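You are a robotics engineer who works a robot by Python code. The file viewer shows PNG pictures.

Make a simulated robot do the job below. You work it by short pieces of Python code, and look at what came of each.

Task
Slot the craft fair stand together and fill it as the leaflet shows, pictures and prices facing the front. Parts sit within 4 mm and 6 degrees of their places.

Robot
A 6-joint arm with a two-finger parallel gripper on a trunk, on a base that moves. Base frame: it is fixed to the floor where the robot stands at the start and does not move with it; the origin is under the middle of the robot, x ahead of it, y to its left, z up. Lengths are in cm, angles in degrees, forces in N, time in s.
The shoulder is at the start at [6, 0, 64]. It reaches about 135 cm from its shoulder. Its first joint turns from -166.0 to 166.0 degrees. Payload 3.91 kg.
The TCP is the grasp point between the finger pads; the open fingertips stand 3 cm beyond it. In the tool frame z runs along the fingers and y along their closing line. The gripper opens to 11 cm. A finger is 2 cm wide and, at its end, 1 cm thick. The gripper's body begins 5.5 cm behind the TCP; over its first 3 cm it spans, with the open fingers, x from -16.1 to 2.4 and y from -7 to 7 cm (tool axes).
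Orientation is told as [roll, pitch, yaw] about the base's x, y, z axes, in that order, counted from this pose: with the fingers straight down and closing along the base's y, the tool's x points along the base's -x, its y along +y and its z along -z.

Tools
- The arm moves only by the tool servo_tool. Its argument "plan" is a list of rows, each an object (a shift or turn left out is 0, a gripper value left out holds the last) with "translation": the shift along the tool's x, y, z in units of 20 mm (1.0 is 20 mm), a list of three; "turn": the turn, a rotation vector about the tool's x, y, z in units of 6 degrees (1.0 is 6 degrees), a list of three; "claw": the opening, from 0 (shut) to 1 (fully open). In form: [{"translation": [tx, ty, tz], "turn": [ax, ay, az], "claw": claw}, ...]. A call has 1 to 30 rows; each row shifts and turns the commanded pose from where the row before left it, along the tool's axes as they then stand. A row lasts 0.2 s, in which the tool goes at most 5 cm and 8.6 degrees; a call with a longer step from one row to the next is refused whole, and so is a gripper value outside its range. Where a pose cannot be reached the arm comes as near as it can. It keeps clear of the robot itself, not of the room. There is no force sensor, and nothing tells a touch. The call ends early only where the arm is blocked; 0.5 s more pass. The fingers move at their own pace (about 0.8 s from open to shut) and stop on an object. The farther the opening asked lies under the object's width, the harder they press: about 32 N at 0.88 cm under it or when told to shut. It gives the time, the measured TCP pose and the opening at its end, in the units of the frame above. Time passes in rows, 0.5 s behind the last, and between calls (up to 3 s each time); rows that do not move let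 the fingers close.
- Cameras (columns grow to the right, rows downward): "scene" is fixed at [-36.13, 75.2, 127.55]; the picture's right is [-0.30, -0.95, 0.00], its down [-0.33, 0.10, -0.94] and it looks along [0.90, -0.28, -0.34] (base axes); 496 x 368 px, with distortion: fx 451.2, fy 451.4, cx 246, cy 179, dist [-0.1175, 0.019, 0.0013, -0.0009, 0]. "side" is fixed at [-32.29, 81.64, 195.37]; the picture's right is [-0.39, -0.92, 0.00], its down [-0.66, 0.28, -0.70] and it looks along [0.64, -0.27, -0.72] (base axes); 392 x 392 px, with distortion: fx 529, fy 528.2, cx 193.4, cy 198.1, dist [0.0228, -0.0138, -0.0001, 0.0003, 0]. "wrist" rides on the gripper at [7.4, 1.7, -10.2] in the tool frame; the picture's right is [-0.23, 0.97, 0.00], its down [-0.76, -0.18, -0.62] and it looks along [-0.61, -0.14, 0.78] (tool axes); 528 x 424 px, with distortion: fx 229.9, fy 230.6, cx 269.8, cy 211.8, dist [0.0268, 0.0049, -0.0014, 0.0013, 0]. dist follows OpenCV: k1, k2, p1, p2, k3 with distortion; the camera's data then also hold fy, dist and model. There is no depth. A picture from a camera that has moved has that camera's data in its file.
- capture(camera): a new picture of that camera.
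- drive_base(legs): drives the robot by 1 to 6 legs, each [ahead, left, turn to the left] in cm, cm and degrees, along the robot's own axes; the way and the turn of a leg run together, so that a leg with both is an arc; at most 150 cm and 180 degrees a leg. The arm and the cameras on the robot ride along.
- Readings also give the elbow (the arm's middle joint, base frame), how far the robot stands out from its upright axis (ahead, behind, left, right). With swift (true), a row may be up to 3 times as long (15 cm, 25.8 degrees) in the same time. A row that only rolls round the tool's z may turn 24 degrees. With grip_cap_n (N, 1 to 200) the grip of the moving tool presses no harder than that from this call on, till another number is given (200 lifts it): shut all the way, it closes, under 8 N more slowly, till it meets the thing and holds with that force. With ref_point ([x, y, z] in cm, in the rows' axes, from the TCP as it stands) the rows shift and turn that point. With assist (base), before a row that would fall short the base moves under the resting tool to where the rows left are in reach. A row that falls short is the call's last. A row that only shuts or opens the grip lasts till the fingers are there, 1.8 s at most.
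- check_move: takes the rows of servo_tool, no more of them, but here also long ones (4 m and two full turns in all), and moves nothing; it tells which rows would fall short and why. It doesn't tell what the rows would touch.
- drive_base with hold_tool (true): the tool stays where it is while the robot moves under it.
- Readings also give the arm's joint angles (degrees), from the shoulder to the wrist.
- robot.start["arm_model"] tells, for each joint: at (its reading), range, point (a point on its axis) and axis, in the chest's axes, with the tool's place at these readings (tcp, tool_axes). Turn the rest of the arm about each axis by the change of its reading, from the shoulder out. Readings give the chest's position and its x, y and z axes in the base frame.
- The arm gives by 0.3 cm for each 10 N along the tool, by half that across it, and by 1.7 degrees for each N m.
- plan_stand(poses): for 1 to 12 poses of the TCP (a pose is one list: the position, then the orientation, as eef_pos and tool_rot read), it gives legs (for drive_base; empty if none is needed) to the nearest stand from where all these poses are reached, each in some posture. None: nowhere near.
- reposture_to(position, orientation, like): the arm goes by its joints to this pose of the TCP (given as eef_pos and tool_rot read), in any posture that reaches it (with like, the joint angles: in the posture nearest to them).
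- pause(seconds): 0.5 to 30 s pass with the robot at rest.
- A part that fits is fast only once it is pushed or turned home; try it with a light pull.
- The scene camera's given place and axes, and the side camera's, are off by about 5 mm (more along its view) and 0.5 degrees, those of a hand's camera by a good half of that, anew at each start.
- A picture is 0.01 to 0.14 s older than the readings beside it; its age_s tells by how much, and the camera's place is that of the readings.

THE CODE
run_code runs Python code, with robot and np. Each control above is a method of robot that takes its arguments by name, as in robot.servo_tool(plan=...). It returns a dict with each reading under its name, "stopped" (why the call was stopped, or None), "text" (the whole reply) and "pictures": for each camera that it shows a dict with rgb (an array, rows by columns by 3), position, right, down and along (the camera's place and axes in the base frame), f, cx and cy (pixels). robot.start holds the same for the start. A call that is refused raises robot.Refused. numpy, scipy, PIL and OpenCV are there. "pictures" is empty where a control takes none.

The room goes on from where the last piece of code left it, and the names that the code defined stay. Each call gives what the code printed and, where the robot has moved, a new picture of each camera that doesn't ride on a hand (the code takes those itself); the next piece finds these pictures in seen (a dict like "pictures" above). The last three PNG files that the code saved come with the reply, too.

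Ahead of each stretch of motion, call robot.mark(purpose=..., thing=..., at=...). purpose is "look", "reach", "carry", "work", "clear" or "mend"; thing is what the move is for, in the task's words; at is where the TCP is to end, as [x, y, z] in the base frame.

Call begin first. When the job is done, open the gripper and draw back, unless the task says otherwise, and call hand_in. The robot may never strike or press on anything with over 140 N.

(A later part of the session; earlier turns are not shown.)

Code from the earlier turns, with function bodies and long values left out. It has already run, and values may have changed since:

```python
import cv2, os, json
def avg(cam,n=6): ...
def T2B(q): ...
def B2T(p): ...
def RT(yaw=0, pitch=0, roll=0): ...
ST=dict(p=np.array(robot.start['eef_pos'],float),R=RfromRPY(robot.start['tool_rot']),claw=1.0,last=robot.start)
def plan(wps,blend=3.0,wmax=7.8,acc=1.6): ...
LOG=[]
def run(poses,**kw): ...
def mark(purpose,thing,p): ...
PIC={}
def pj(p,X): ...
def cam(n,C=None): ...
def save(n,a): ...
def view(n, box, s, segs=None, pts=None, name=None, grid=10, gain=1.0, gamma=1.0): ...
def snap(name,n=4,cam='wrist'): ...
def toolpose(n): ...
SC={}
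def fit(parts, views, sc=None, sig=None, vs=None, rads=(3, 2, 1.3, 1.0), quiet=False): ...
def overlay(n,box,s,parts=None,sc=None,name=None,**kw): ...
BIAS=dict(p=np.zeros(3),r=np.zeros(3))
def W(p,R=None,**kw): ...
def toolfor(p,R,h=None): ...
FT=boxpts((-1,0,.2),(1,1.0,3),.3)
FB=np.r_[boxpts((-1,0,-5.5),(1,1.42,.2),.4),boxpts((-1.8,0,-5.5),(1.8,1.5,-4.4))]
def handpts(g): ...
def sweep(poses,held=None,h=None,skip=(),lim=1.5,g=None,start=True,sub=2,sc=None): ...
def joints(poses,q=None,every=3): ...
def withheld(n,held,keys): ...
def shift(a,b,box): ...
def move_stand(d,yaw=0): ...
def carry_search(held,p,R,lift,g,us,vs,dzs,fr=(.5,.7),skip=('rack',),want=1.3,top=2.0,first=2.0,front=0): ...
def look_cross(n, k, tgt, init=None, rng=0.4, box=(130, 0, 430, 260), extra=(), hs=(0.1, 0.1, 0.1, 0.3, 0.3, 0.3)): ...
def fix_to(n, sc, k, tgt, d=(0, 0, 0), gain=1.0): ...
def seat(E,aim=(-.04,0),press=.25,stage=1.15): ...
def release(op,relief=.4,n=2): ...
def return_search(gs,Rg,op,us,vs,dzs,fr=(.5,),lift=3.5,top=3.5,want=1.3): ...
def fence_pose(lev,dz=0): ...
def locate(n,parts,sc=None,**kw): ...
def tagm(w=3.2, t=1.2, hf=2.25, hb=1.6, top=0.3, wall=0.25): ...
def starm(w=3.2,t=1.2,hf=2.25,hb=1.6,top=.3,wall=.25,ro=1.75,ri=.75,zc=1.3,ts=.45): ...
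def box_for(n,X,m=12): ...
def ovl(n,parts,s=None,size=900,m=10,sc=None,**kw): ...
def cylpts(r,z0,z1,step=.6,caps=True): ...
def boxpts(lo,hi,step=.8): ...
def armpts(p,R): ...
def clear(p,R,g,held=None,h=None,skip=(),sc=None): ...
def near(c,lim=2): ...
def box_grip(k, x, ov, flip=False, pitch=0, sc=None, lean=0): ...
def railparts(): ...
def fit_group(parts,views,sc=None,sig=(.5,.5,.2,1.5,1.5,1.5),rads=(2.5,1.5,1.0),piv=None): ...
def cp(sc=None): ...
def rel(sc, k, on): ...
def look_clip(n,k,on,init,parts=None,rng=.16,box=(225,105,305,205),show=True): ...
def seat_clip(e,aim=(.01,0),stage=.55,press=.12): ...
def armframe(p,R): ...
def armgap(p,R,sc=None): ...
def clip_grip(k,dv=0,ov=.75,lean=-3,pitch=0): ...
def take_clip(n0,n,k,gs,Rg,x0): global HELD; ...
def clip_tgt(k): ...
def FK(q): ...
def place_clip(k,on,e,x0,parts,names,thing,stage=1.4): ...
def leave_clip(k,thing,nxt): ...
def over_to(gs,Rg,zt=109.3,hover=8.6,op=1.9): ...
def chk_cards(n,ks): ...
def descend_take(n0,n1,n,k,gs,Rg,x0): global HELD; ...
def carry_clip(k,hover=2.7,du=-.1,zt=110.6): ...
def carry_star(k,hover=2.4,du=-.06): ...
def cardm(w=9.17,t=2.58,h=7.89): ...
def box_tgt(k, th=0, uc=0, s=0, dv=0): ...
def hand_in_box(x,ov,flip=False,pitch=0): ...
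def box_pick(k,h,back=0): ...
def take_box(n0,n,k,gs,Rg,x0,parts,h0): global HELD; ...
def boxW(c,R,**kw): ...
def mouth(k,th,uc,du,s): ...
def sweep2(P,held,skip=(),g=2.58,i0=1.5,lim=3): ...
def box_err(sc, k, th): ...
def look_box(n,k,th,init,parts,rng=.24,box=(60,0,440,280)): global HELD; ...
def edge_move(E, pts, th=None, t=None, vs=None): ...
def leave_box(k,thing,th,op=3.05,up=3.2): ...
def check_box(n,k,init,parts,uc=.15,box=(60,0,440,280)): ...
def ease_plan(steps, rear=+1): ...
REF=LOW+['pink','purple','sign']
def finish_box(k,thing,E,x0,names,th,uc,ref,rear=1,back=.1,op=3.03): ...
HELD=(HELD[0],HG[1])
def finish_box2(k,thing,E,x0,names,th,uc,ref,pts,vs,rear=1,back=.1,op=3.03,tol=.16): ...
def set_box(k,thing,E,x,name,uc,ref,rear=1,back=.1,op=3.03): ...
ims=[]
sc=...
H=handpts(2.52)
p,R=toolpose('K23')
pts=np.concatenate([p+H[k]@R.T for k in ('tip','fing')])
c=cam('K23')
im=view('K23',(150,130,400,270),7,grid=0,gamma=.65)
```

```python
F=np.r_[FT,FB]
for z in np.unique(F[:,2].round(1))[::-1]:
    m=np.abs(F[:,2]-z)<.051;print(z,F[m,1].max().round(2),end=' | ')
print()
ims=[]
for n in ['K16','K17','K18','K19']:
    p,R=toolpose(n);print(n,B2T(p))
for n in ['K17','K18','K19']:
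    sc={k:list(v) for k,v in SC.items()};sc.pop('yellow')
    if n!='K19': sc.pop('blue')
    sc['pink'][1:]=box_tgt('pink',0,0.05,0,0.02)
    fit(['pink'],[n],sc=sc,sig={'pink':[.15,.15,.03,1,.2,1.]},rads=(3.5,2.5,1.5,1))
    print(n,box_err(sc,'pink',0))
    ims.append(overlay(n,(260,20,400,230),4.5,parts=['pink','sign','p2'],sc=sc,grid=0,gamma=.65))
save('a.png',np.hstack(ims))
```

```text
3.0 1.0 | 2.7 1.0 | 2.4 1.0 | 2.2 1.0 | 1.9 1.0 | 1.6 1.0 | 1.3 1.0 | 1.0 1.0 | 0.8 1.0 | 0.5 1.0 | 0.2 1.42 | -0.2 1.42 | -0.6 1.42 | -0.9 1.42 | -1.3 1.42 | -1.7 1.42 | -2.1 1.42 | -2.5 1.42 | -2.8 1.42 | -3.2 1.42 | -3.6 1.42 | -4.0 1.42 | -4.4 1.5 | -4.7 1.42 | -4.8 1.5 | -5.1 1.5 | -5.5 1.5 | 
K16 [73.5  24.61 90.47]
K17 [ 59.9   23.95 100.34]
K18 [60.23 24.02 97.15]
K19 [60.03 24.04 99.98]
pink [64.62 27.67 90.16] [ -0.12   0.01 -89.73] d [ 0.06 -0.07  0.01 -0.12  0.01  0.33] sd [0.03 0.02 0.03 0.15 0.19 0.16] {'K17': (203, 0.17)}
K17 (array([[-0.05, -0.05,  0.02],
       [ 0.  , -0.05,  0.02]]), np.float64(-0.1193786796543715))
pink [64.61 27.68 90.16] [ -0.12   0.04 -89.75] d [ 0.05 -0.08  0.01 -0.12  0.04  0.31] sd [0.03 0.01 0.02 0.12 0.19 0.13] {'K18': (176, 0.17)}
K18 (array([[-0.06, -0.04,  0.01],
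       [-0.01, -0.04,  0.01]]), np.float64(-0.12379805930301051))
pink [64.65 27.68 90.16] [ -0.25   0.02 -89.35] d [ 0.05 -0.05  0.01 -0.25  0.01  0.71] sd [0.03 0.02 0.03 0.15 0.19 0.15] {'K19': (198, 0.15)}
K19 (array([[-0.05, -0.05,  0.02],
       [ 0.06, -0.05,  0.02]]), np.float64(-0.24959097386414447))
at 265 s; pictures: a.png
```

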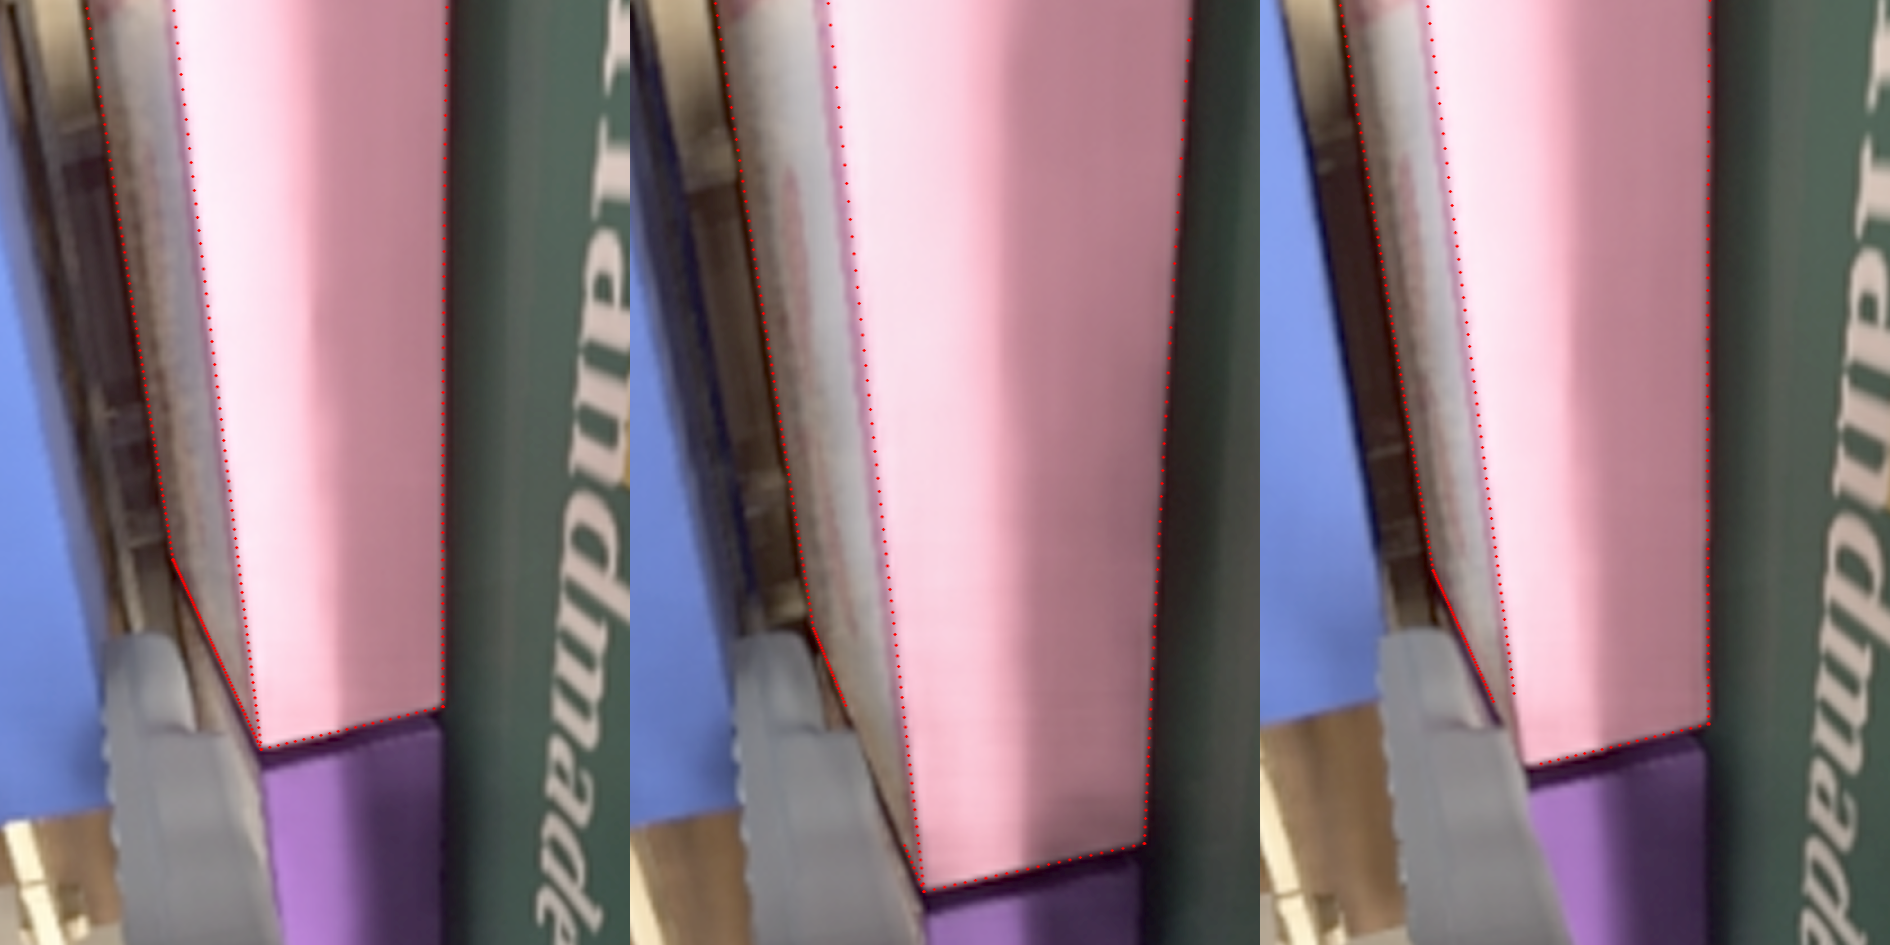

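```python
print(LOG[-1][3].keys())
prev=None
for i,l in list(enumerate(LOG))[-48:]:
    m=np.array(l[3]['eef_pos']);c=l[0]
    x=B2T(l[1][:,0]);yaw=np.degrees(np.arctan2(-x[1],-x[0]))
    J=np.array(l[3]['joint angles'])
    if prev is not None: print(i,'cmd',B2T(c).round(1),'yaw %4.0f'%yaw,'d',B2T(c-prev[0]).round(2),'err',B2T(m-c).round(2),'g',l[3]['grip_width'],'dJ',(J-prev[1]).round(1)[[0,1,3,5]])
    prev=(c,J)
```

```text
dict_keys(['stopped', 'text', 'time_s', 'eef_pos', 'tool_rot', 'grip_width', 'joint angles', 'elbow', "joints allow a turn about the tool's z of", 'robot x, y, heading', 'stands out', 'chest position', 'chest axes'])
109 cmd [ 66.6  28.9 107.7] yaw  -90 d [ 0.09 -0.08 -0.96] err [-0.15 -0.16 -0.01] g 1.09 dJ [ 0.1  0.   1.  -1. ]
110 cmd [ 66.7  28.9 106.9] yaw  -90 d [ 0.06 -0.02 -0.84] err [-0.22 -0.08 -0.07] g 1.09 dJ [ 0.  -0.1  1.1 -1. ]
111 cmd [ 66.7  28.9 106.1] yaw  -90 d [ 0.    0.   -0.73] err [-0.38 -0.22  0.07] g 1.09 dJ [ 0.  -0.1  0.8 -0.7]
112 cmd [ 66.7  28.9 106.4] yaw  -90 d [0.   0.   0.25] err [-0.21 -0.1   0.  ] g 1.89 dJ [ 0.   0.1 -0.4  0.3]
113 cmd [76.9 13.1 93.7] yaw  -90 d [ 10.18 -15.78 -12.68] err [-0.14 -0.12 -0.19] g 1.89 dJ [ 18.4   4.4   8.6 -10.9]
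114 cmd [76.8 13.1 85.2] yaw  -90 d [-0.09  0.02 -8.49] err [-0.19 -0.23 -0.08] g 1.89 dJ [ 0.   1.9  7.  -8.9]
115 cmd [76.8 13.1 85.2] yaw  -90 d [0. 0. 0.] err [-0.2  -0.21 -0.08] g 1.06 dJ [-0.1  0.   0.   0. ]
116 cmd [ 66.6  17.  108.6] yaw  -90 d [-10.2    3.89  23.41] err [-0.17 -0.06  0.06] g 1.06 dJ [ -7.1 -11.1 -13.2  22.6]
117 cmd [ 66.5  16.9 107.5] yaw  -90 d [-0.09 -0.09 -1.08] err [-0.06 -0.15 -0.03] g 1.06 dJ [ 0.1 -0.2  1.4 -1.2]
118 cmd [ 66.6  17.  106.8] yaw  -90 d [ 0.08  0.07 -0.75] err [-0.21 -0.3   0.13] g 1.06 dJ [ 0.   0.   0.7 -0.7]
119 cmd [ 66.6  17.  105.8] yaw  -90 d [ 0.    0.   -0.96] err [-0.27 -0.33  0.24] g 1.06 dJ [ 0.  -0.1  0.9 -0.9]
120 cmd [ 66.6  17.  106.1] yaw  -90 d [0.   0.   0.25] err [-0.13 -0.26 -0.05] g 1.88 dJ [0.1 0.1 0.  0.1]
121 cmd [71.6  7.5 92.7] yaw  -93 d [  5.01  -9.47 -13.34] err [-0.09 -0.15 -0.05] g 3.8 dJ [ 13.    2.6  11.5 -15.4]
122 cmd [71.6  7.6 90.3] yaw  -94 d [ 0.    0.06 -2.43] err [-0.05 -0.28 -0.13] g 3.8 dJ [ 0.   0.5  2.  -2.6]
123 cmd [71.6  7.6 90.3] yaw  -94 d [0. 0. 0.] err [-0.08 -0.28 -0.13] g 2.53 dJ [0.  0.  0.1 0. ]
124 cmd [ 62.8  23.9 103.1] yaw  -89 d [-8.79 16.3  12.82] err [-0.22 -0.17  0.  ] g 2.53 dJ [-22.1  -7.6  -6.2   3.7]
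125 cmd [ 63.2  24.1 100.2] yaw  -89 d [ 0.42  0.23 -2.89] err [-0.26 -0.33 -0.04] g 2.53 dJ [ 0.   0.6  2.6 -3.2]
126 cmd [63.1 24.1 99.9] yaw  -89 d [-0.11  0.03 -0.3 ] err [-0.14  0.    0.13] g 2.53 dJ [-0.2  0.   0.2 -0.2]
127 cmd [ 63.1  24.1 100. ] yaw  -89 d [0.   0.   0.05] err [-0.12 -0.24 -0.03] g 3.02 dJ [0.1 0.  0.1 0.1]
128 cmd [ 62.6  24.1 103.1] yaw  -89 d [-0.56  0.    3.1 ] err [-0.1  -0.17  0.  ] g 3.02 dJ [-0.3 -0.5 -2.9  3.4]
129 cmd [ 63.2  27.9 101.9] yaw    0 d [ 0.68  3.71 -1.19] err [-0.21 -0.14 -0.04] g 10.45 dJ [-6.2  1.8  0.  -3. ]
130 cmd [64.2 28.1 99.6] yaw    0 d [ 0.95  0.21 -2.35] err [-0.25  0.   -0.11] g 10.45 dJ [ 0.3  1.1  1.6 -2.6]
131 cmd [64.2 28.1 99.6] yaw    0 d [0. 0. 0.] err [-0.19 -0.15 -0.09] g 9.15 dJ [ 0.1  0.  -0.1  0.2]
132 cmd [63.9 27.9 99.6] yaw    0 d [-0.34 -0.17  0.05] err [-0.28 -0.24 -0.09] g 9.15 dJ [ 0.  -0.4  0.3  0.1]
133 cmd [63.8 28.  99.5] yaw    0 d [-0.08  0.12 -0.16] err [-0.14 -0.23 -0.01] g 9.15 dJ [-0.2  0.   0.1 -0.1]
134 cmd [63.8 28.  99.5] yaw    0 d [0. 0. 0.] err [-0.16 -0.19 -0.04] g 10.31 dJ [0.  0.  0.  0.1]
135 cmd [59.4  3.1 92.9] yaw   13 d [ -4.39 -24.9   -6.56] err [-0.41 -0.26  0.03] g 3.64 dJ [30.3 -9.7 14.2  2.1]
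136 cmd [59.5  3.2 90.5] yaw   13 d [ 0.08  0.12 -2.39] err [-0.38 -0.14  0.03] g 3.64 dJ [-0.2  0.6  2.1 -2.5]
137 cmd [59.5  3.2 90.5] yaw   13 d [0. 0. 0.] err [-0.4  -0.16  0.02] g 2.53 dJ [ 0.   0.1 -0.1  0.1]
138 cmd [ 63.2  21.7 103.6] yaw  -91 d [ 3.69 18.47 13.04] err [-0.12 -0.24 -0.05] g 2.53 dJ [-24.3   8.1 -20.   12.8]
139 cmd [ 63.2  21.8 100.5] yaw  -91 d [ 0.08  0.1  -3.1 ] err [-0.16 -0.41  0.04] g 2.53 dJ [-0.1  0.1  3.1 -3.2]
140 cmd [ 63.3  21.8 100.2] yaw  -91 d [ 0.02  0.01 -0.26] err [-0.24 -0.25  0.08] g 2.53 dJ [-0.1  0.   0.2 -0.2]
141 cmd [ 62.5  21.8 103.1] yaw  -91 d [-0.72  0.    2.87] err [-0.16 -0.28  0.08] g 3.05 dJ [-1.6 -2.4 -0.5 -1.7]
142 cmd [73.5 24.8 92.7] yaw  -78 d [ 11.01   2.97 -10.35] err [-0.3  -0.02  0.05] g 4.86 dJ [ 7.8 16.3 -6.1  2.8]
143 cmd [73.4 24.8 90.4] yaw  -79 d [-0.16 -0.03 -2.36] err [-0.08 -0.33 -0.01] g 4.86 dJ [ 0.1  0.3  2.1 -2.4]
144 cmd [73.4 24.8 90.4] yaw  -79 d [0. 0. 0.] err [-0.14 -0.41  0.08] g 2.53 dJ [ 0.  -0.1  0.1 -0.1]
145 cmd [ 59.9  24.1 100.4] yaw  -90 d [-13.44  -0.64  10.  ] err [-0.19 -0.3  -0.  ] g 2.53 dJ [ -7.2 -15.8   5.6   1.7]
146 cmd [60.2 24.2 97.1] yaw  -90 d [ 0.21  0.06 -3.22] err [-0.12 -0.38  0.14] g 2.53 dJ [ 0.2  0.5  2.8 -3.4]
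147 cmd [60.1 24.2 96.8] yaw  -90 d [-0.07  0.   -0.31] err [-0.16 -0.3   0.21] g 2.53 dJ [-0.1 -0.1  0.3 -0.2]
148 cmd [60.  24.2 99.9] yaw  -90 d [-0.1   0.    3.09] err [-0.3  -0.34  0.08] g 3.04 dJ [-0.1 -0.3 -2.9  3.2]
149 cmd [54.5 -1.5 92.8] yaw  -80 d [ -5.5  -25.65  -7.12] err [-0.17 -0.13  0.15] g 3.82 dJ [ 31.6 -10.6  15.5  -0.6]
150 cmd [54.4 -1.3 90.1] yaw  -80 d [-0.07  0.11 -2.67] err [-0.17 -0.24 -0.02] g 3.82 dJ [-0.3  0.5  2.5 -2.7]
151 cmd [54.4 -1.3 90.1] yaw  -80 d [0. 0. 0.] err [-0.22 -0.28  0.01] g 2.52 dJ [ 0.2 -0.1  0.1 -0.1]
152 cmd [ 59.7  18.3 101.8] yaw   90 d [ 5.29 19.67 11.66] err [-0.21 -0.13  0.07] g 2.52 dJ [-26.2   7.6 -17.8   6.7]
153 cmd [60.2 18.5 96.9] yaw   90 d [ 0.51  0.19 -4.84] err [-0.25 -0.21  0.05] g 2.52 dJ [ 0.2  0.8  4.4 -5.1]
154 cmd [60.2 18.5 96.6] yaw   90 d [-0.06 -0.01 -0.37] err [-0.16 -0.27  0.27] g 2.52 dJ [ 0.2  0.   0.2 -0.1]
155 cmd [60.1 18.5 99.7] yaw   90 d [-0.1   0.    3.09] err [-0.17 -0.21 -0.1 ] g 3.03 dJ [-0.4 -0.4 -2.7  2.8]
at 265 s; pictures: none, as the robot has not moved
```

```python
SC['purple'][1:]=box_tgt('purple',0,.25,0,0.02);SC['pink'][1:]=box_tgt('pink',0,0.0,0,-.02)
REF=[k for k in REF if k!='purple']+['blue','yellow']
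PIC['S_']=avg('scene');PIC['D_']=avg('side')
sc={k:list(v) for k,v in SC.items()}
fit(['red','green'],['S_','D_'],sc=sc,sig={'red':[.4,.4,.02,.1,.1,3],'green':[.4,.4,.02,.1,.1,3]},rads=(3,2,1.5,1))
HR=hand_in_box(0,1.05,0,0)
gs,Rg=box_pick('red',HR);print(B2T(gs))
BIAS['p']=T2B([-.2,-.2,0]);BIAS['r']=T2B(np.radians([0,.15,.05]))
g=B2T(gs)
wp=[dict(p=ST['p']+T2B([-.5,0,2.2]),v=2.5,b=1.5),
    W(T2B([59.5,9,103]),RT(88),claw=3.8/11),
    W(T2B([64,-1.2,102.5]),RT(80),b=5),
    W(T2B([g[0]-2,g[1],99.5]),Rg,b=3),
    W(T2B(g+[0,0,2.6]),Rg,v=2.5)]
P=plan(wp);b=sweep(P,lim=3,sub=3);joints(P);
```

```text
red [76.59 -1.63 80.71] [-0.07  0.01 71.37] d [ 0.09  0.07 -0.   -0.   -0.   -0.28] sd [0.18 0.26 0.02 0.1  0.1  2.81] {'S_': (115, 0.43), 'D_': (109, 0.38)}
green [63.52 -4.44 80.72] [  0.06   0.06 142.53] d [ 0.17  0.01 -0.    0.   -0.   -0.88] sd [0.14 0.1  0.02 0.1  0.1  1.29] {'S_': (287, 0.41), 'D_': (289, 0.24)}
[76.61 -1.74 90.55]
12 rows; nearest: tip-purple 1.14@0.333333, over-starR 1.42@6.33333, tip-red 1.66@12, body-starR 1.74@0.333333, over-starL 2.14@0.333333, tip-yellow 2.21@0.333333, fing-purple 2.28@0.333333, body-sign 2.54@0.333333
J min [-42. -16.   0. 102.  -2.  75. -78.] max [-16.  -0.   0. 111.  -0.  86. -63.] step [5. 4. 0. 2. 1. 2. 4.] end [-16.  -0.   0. 105.  -0.  75. -72.]
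at 265 s; pictures: none, as the robot has not moved
```

```python
wp=[dict(p=ST['p']+T2B([-.6,0,2.2]),v=2.5,b=1.5),
    W(T2B([59,9,103]),RT(88),claw=3.8/11),
    W(T2B([62.5,-2.6,102.8]),RT(79),b=5),
    W(T2B([g[0]-2,g[1]-.4,99.5]),Rg,b=3),
    W(T2B(g+[0,0,2.6]),Rg,v=2.5)]
P=plan(wp);b=sweep(P,lim=3,sub=3)
if min(v[0] for v in b.values())>1.0:
    mark('reach','red card box',gs);run(P)
    snap('K25');x_=locate('K25',['red','green'],rng=.5);print(x_)
    overlay('K25',(0,0,528,330),3,parts=['red','green','base','p1','sign'],name='a.png',grid=0,gamma=.8)
```

```text
13 rows; nearest: tip-purple 1.15@0.333333, tip-red 1.66@13, body-starR 1.75@0.333333, over-starR 1.98@6, over-starL 2.15@0.333333, tip-yellow 2.18@0.333333, fing-purple 2.25@0.333333, body-sign 2.53@0.333333
t 268.6  TCP(table) [76.66 -1.81 93.2 ] err(table) [-0.15 -0.28  0.05] rot err(table) [-0.18 -0.13  0.31] grip 3.83 J [-15.5, -0.5, 0.0, 105.3, -0.2, 74.9, -72.0]  
K25 pose-cmd [-0.22 -0.24  0.02] [-0.21 -0.1   0.34]
locate K25 true-read [ 0.28 -0.29  0.1   0.11  0.01 -0.08] sd [0.02 0.01 0.03 0.09 0.1  0.06] n 413 med 0.27
[ 0.28 -0.29  0.1   0.11  0.01 -0.08]
at 269 s; pictures: scene, side, a.png
```

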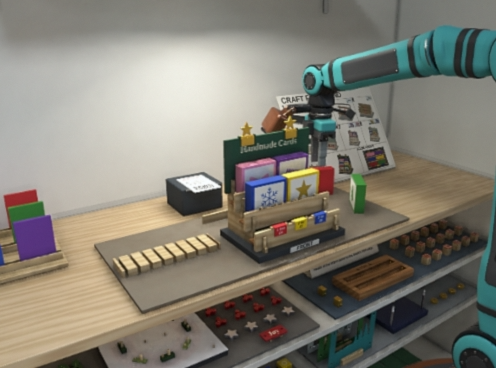

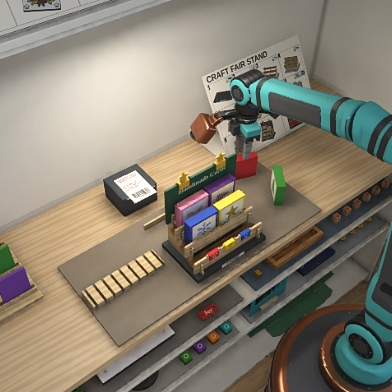

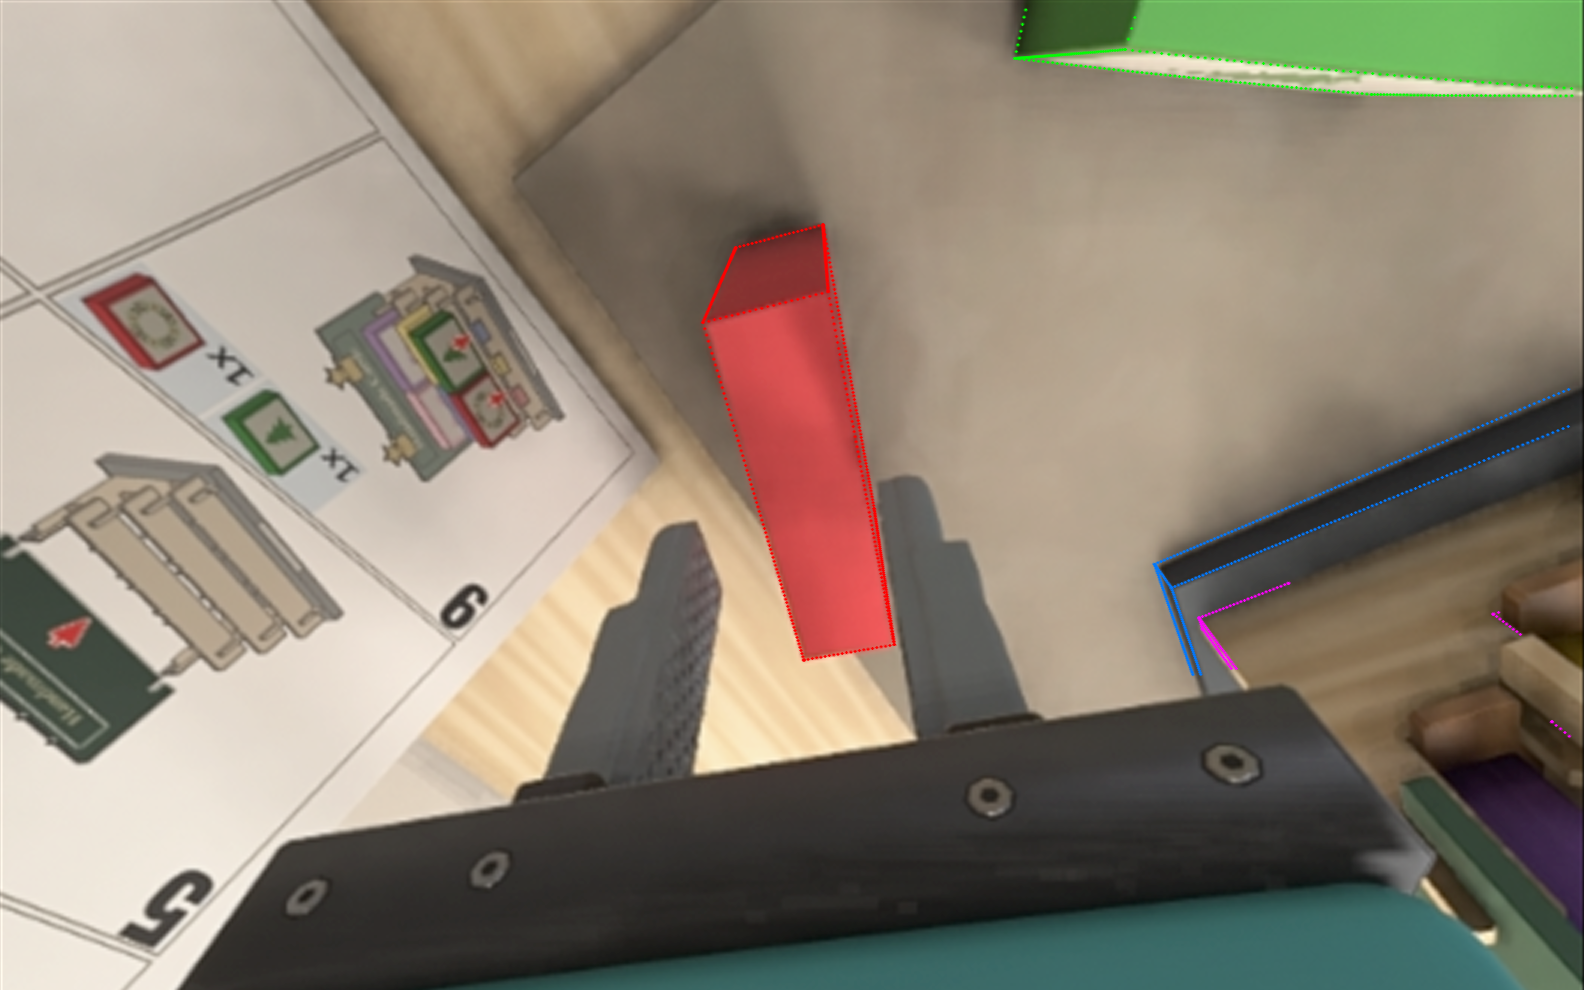

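```python
x_=locate('K25',['red','green','base'],init=x_,rng=.2)
fit(['red','green'],['K25'],sig={'red':[.2,.2,.02,.1,.1,1.5],'green':[.2,.2,.02,.1,.1,1.5]},rads=(2,1.5,1))
gs,Rg=box_pick('red',HR)
x_=take_box('K25','K26','red',gs,Rg,x_,['green','base'],HR);print(x_,HELD)
```

```text
locate K25 true-read [ 0.28 -0.28  0.08 -0.02 -0.09 -0.09] sd [0.02 0.01 0.03 0.08 0.08 0.05] n 597 med 0.28
red [76.63 -1.75 80.71] [-0.12  0.04 71.35] d [-0.01 -0.01 -0.   -0.05  0.03 -0.29] sd [0.02 0.01 0.02 0.09 0.09 0.18] {'K25': (270, 0.22)}
green [63.72 -4.59 80.72] [  0.1    0.06 143.28] d [-0.08  0.01 -0.    0.05 -0.   -0.13] sd [0.03 0.01 0.02 0.08 0.1  0.11] {'K25': (154, 0.28)}
t 269.5  TCP(table) [76.3  -1.46 90.39] err(table) [-0.2  -0.26 -0.06] rot err(table) [-0.12  0.01  0.3 ] grip 3.83 J [-15.8, -0.1, 0.0, 107.7, 0.0, 72.5, -71.3]  
went 2.81 of 2.71
t 270.6  TCP(table) [76.29 -1.42 90.4 ] err(table) [-0.21 -0.22 -0.05] rot err(table) [-0.09  0.1   0.3 ] grip 2.53 J [-15.9, -0.1, 0.0, 107.7, 0.1, 72.6, -71.2]  
K26 pose-cmd [-0.17 -0.21  0.04] [-0.12  0.14  0.26]
locate K26 true-read [ 0.22 -0.21 -0.02 -0.02 -0.03 -0.05] sd [0.03 0.02 0.05 0.1  0.11 0.07] n 256 med 0.22
red [76.57 -1.7  80.62] [-0.13  0.32 71.43] d [-0.06 -0.02 -0.01 -0.32  0.27  0.11] sd [0.03 0.02 0.04 0.19 0.22 0.18] {'K26': (194, 0.19)}
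in hand red [ 0.06 -0.07  9.85] [-0.32  0.27  0.11]
planned [0.   0.   9.84]
[ 0.22 -0.21 -0.02 -0.02 -0.03 -0.05] (array([ 0.06, -0.07,  9.85]), array([[-1.  ,  0.  , -0.  ],
       [ 0.  ,  1.  ,  0.01],
       [ 0.  ,  0.01, -1.  ]]))
at 271 s; pictures: scene, side, a.png
```

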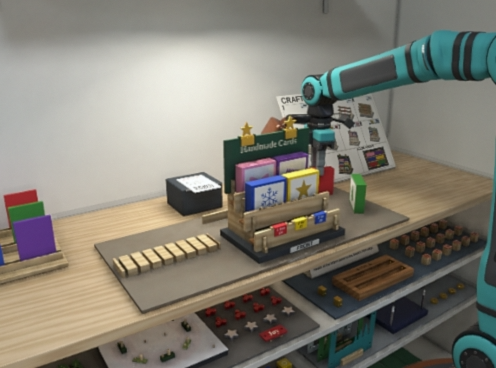

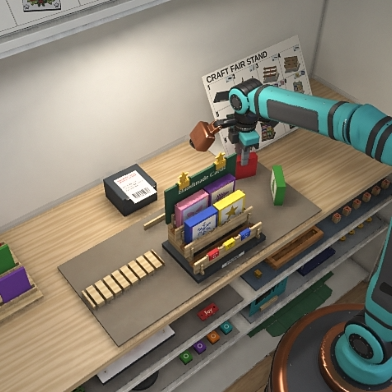

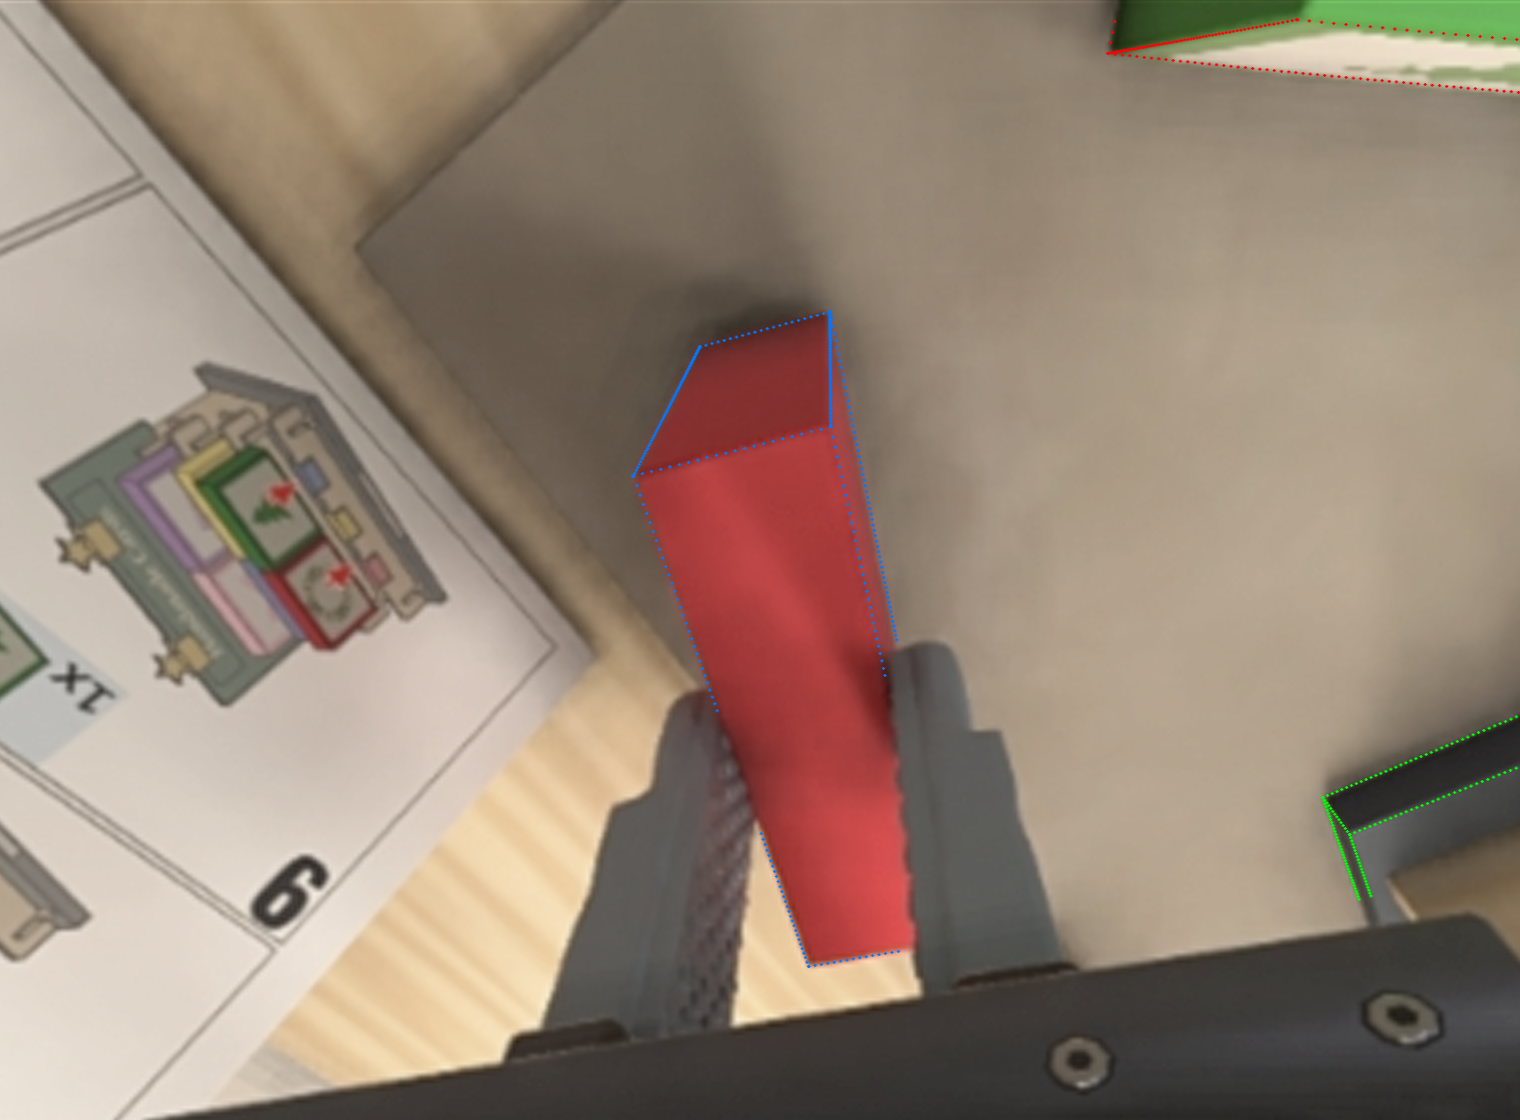

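```python
HELD=(np.array([.05,-.03,9.82]),HR[1])
SC['red'][1:]=box_tgt('red')
TH,UC=3.8,.13
for s in (0,1.5,2.8,3.3,4.2):
    c,R=mouth('red',TH,UC,s*np.sin(np.radians(TH)),s);pt,Rt=toolfor(c,R);print(s,B2T(pt),near(clear(pt,Rt,2.58,'red'),1.3))
c,R=mouth('red',TH,UC,.05,4.3);pt,Rt=toolfor(c,R);pm=B2T(pt);print(pm,near(clear(pt,Rt,2.58,'red'),1.3))
BIAS['p']=T2B([-.1,-.3,0]);BIAS['r']=T2B(np.radians([0,.25,.1]))
wp=[dict(p=ST['p']+[0,0,4],v=2.5,b=2),
    W(T2B([73.5,-2.2,99.0]),RT(52)),
    W(T2B([62,-.5,102]),RT(0),b=5),
    W(T2B([53,11,102]),RT(-52),b=5),
    W(T2B([53.2,25.5,101.2]),Rt,b=2.5),
    W(T2B(pm+[-.9,0,1.4]),Rt,v=2,b=.7),
    W(pt,Rt,v=1.0)]
P=plan(wp);b=sweep2(P,'red',lim=3.5);joints(P);
```

```text
0 [56.15 27.67 94.04] part-sh3 -0.02, part-tY 0.07, part-p2 0.32, part-fC 0.36, part-fB 0.37, fing-blue 0.62, tip-blue 0.86, part-sh2 1.10, tip-fB 1.13
1.5 [56.15 27.67 95.53] part-tY 0.17, part-tR 0.25, part-fB 0.28, part-p2 0.32, part-fC 0.47, fing-blue 0.78, tip-blue 0.86, part-sh2 1.01
2.8 [56.15 27.67 96.83] part-tY 0.25, part-tR 0.25, part-fB 0.28, part-p2 0.32, part-fC 0.53, tip-blue 0.86, part-sh2 0.95
3.3 [56.15 27.67 97.33] part-fB 0.28, part-p2 0.32, part-tY 0.54, part-tR 0.55, part-fC 0.66, tip-blue 0.86, part-sh2 1.05
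4.2 [56.15 27.67 98.23] part-fB 0.28, part-p2 0.32, tip-blue 0.92
[55.92 27.68 98.33] part-p2 0.32, part-fB 0.51, tip-blue 1.18
25 rows; nearest: part-p2 0.32@24, part-fB 0.46@24, tip-blue 1.17@24, part-green 1.27@3.66667, part-fC 1.43@24, part-tY 1.47@24, part-tR 1.48@24, part-blue 1.62@24, part-yellow 1.63@24, part-sh2 1.84@24
J min [-55. -21.   0. 103.  -3.  73. -71.] max [-16.  -0.   0. 114.   0.  87. 130.] step [ 4.  2.  0.  2.  1.  3. 12.] end [-55. -12.   0. 111.  -3.  78. 130.]
at 271 s; pictures: none, as the robot has not moved
```

```python
wp=[dict(p=ST['p']+[0,0,5],v=2.8,b=2.5),
    W(T2B([74,-2.0,100.3]),RT(52)),
    W(T2B([62,-.5,102.3]),RT(0),b=5),
    W(T2B([53,11,102]),RT(-52),b=5),
    W(T2B([53.2,25.3,101.2]),Rt,b=2.5),
    W(T2B(pm+[-.9,-.15,1.4]),Rt,v=2,b=.7),
    W(T2B(pm+[-.05,-.15,0]),Rt,v=1.0)]
P=plan(wp);b=sweep2(P,'red',lim=3.5)
if min(v[0] for v in b.values())>.42:
    mark('carry','red card box',toolfor(*box_tgt('red'))[0]);run(P)
    x_,sc_,E_=look_box('K27','red',TH,np.zeros(6),REF,rng=.4,box=(60,0,528,300));print(x_)
```

```text
25 rows; nearest: part-p2 0.47@24, part-fB 0.51@24, tip-blue 1.22@24, part-fC 1.42@24, part-tY 1.47@24, part-tR 1.48@24, part-yellow 1.65@24, part-blue 1.67@24, part-sh2 1.87@24, part-green 2.43@4
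t 276.5  TCP(table) [55.75 27.53 98.55] err(table) [-0.22 -0.29  0.22] rot err(table) [ 0.2   0.25 -0.04] grip 2.53 J [-54.5, -12.5, 0.0, 111.3, -2.4, 78.0, 129.3]  
K27 pose-cmd [-0.14 -0.22  0.21] [0.14 0.22 0.04]
locate K27 true-read [ 0.14  0.08 -0.1  -0.01 -0.32  0.19] sd [0.01 0.01 0.02 0.06 0.07 0.05] n 1337 med 0.47
in hand red [ 0.08 -0.04  9.81] [-0.11  0.11  0.01]
front bottom edge (left,right) [-0.03  0.06  4.43] [-0.    0.06  4.39] lean 4.0
part-p2 0.25, part-fB 0.41, tip-blue 1.18
[ 0.14  0.08 -0.1  -0.01 -0.32  0.19]
at 276 s; pictures: scene, side, a.png, b.png
```

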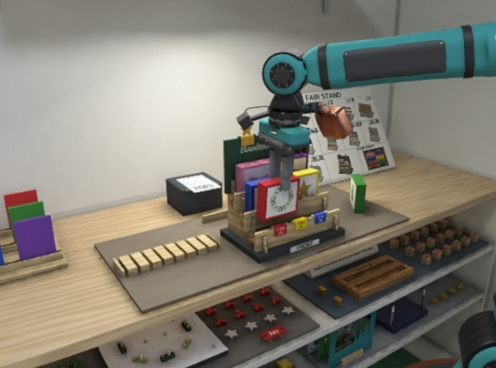

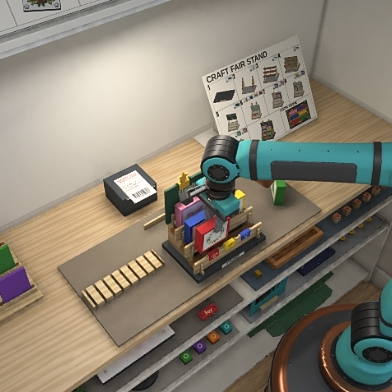

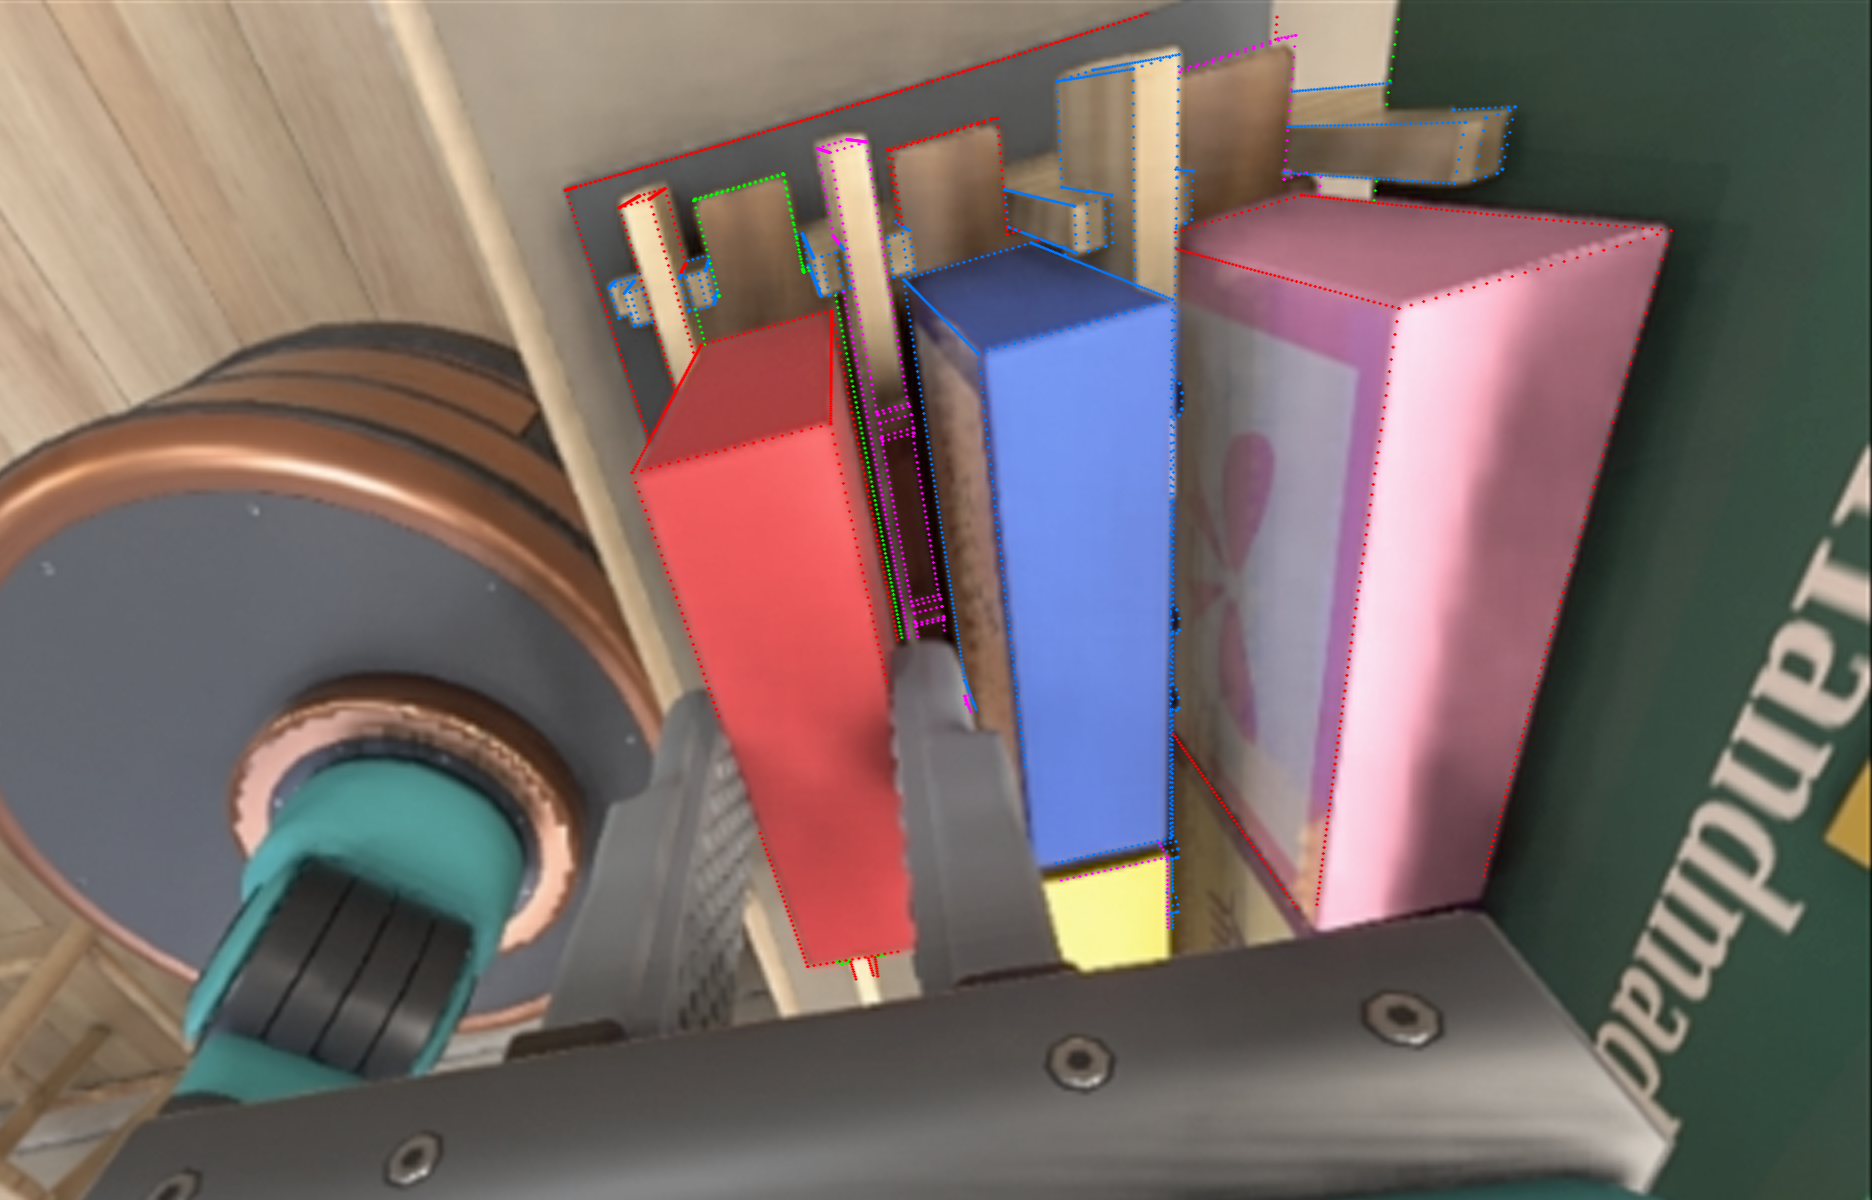

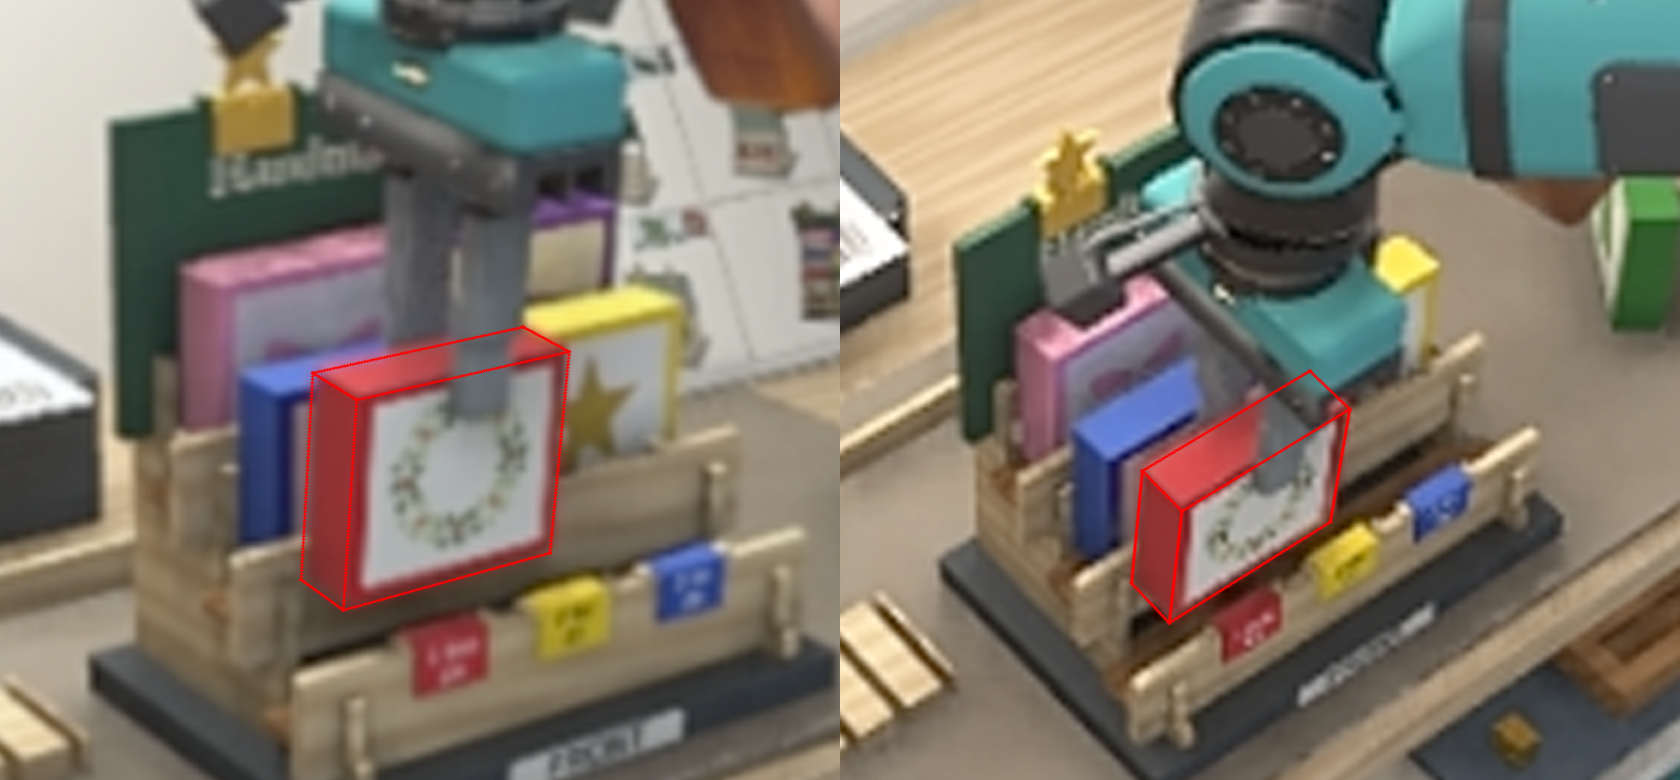

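```python
def parts_check(n,parts,held=None):
    keys=[q for q in SC if q!=held]
    sc=withheld(n,held,keys) if held else {k:list(v) for k,v in SC.items()}
    sc={k:list(v) for k,v in sc.items()}
    for k in parts:
        s2={q:list(v) for q,v in sc.items()}
        fit([k],[n],sc=s2,sig={k:[.15,.15,.02,.2,.2,.2]},rads=(4,2.5,1.5,1),quiet=True)
        print('  ',k,B2T(s2[k][1]-sc[k][1]).round(2),end=';')
    print()
for n in ['K27','K19','K17','K12']:
    print(n);parts_check(n,['base','p2','sh1','sh2','sh3','fA','fB','fC','sign','pink','blue'],'red' if n=='K27' else None)
sc=withheld('K27','red',[q for q in SC if q!='red'])
a=overlay('K27',(190,0,460,110),7,parts=['base','p2','sh1','sh2','sh3','fA','fB','fC','sign','pink','blue'],sc=sc,grid=0,gamma=.7)
b=overlay('K19',(190,0,460,110),7,parts=['base','p2','sh1','sh2','sh3','fA','fB','fC','sign','pink','blue'],grid=0,gamma=.7)
save('a.png',np.vstack([a,b]))
```

```text
K27
   base [-0.07  0.06 -0.  ];   p2 [ 0.    0.01 -0.01];   sh1 [ 0.  -0.1  0. ];   sh2 [ 0.   -0.04  0.  ];   sh3 [ 0.   -0.01  0.04];   fA [-0.05  0.09  0.  ];   fB [-0.03  0.09  0.  ];   fC [0.03 0.12 0.  ];   sign [-0.04  0.   -0.  ];   pink [ 0.03  0.05 -0.  ];   blue [-0.    0.    0.01];
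K19
   base [ 0.32  0.01 -0.  ];   p2 [-0.02 -0.01 -0.  ];   sh1 [-0. -0. -0.];   sh2 [-0.    0.   -0.01];   sh3 [-0.01 -0.05  0.01];   fA [ 0.03 -0.1  -0.  ];   fB [-0.03  0.01  0.  ];   fC [0.03 0.05 0.  ];   sign [ 0.   -0.01 -0.  ];   pink [ 0.02 -0.02  0.  ];   blue [ 0.02 -0.    0.01];
K17
   base [ 0.37  0.01 -0.  ];   p2 [-0.02 -0.01  0.  ];   sh1 [-0. -0.  0.];   sh2 [-0.   -0.    0.01];   sh3 [-0.01 -0.06  0.01];   fA [ 0.03 -0.11 -0.  ];   fB [-0.03  0.08 -0.  ];   fC [0.01 0.04 0.  ];   sign [ 0. -0. -0.];   pink [-0.01 -0.03  0.  ];   blue [-0.06  0.03 -0.  ];
K12
   base [ 0.04  0.01 -0.  ];   p2 [0. 0. 0.];   sh1 [-0.   -0.    0.01];   sh2 [0. 0. 0.];   sh3 [-0.   -0.03  0.05];   fA [-0.01 -0.06 -0.  ];   fB [0. 0. 0.];   fC [0.01 0.04 0.  ];   sign [ 0.02  0.01 -0.  ];   pink [-0.   -0.09  0.  ];   blue [ 0.09 -0.13  0.  ];
at 276 s; pictures: a.png
```

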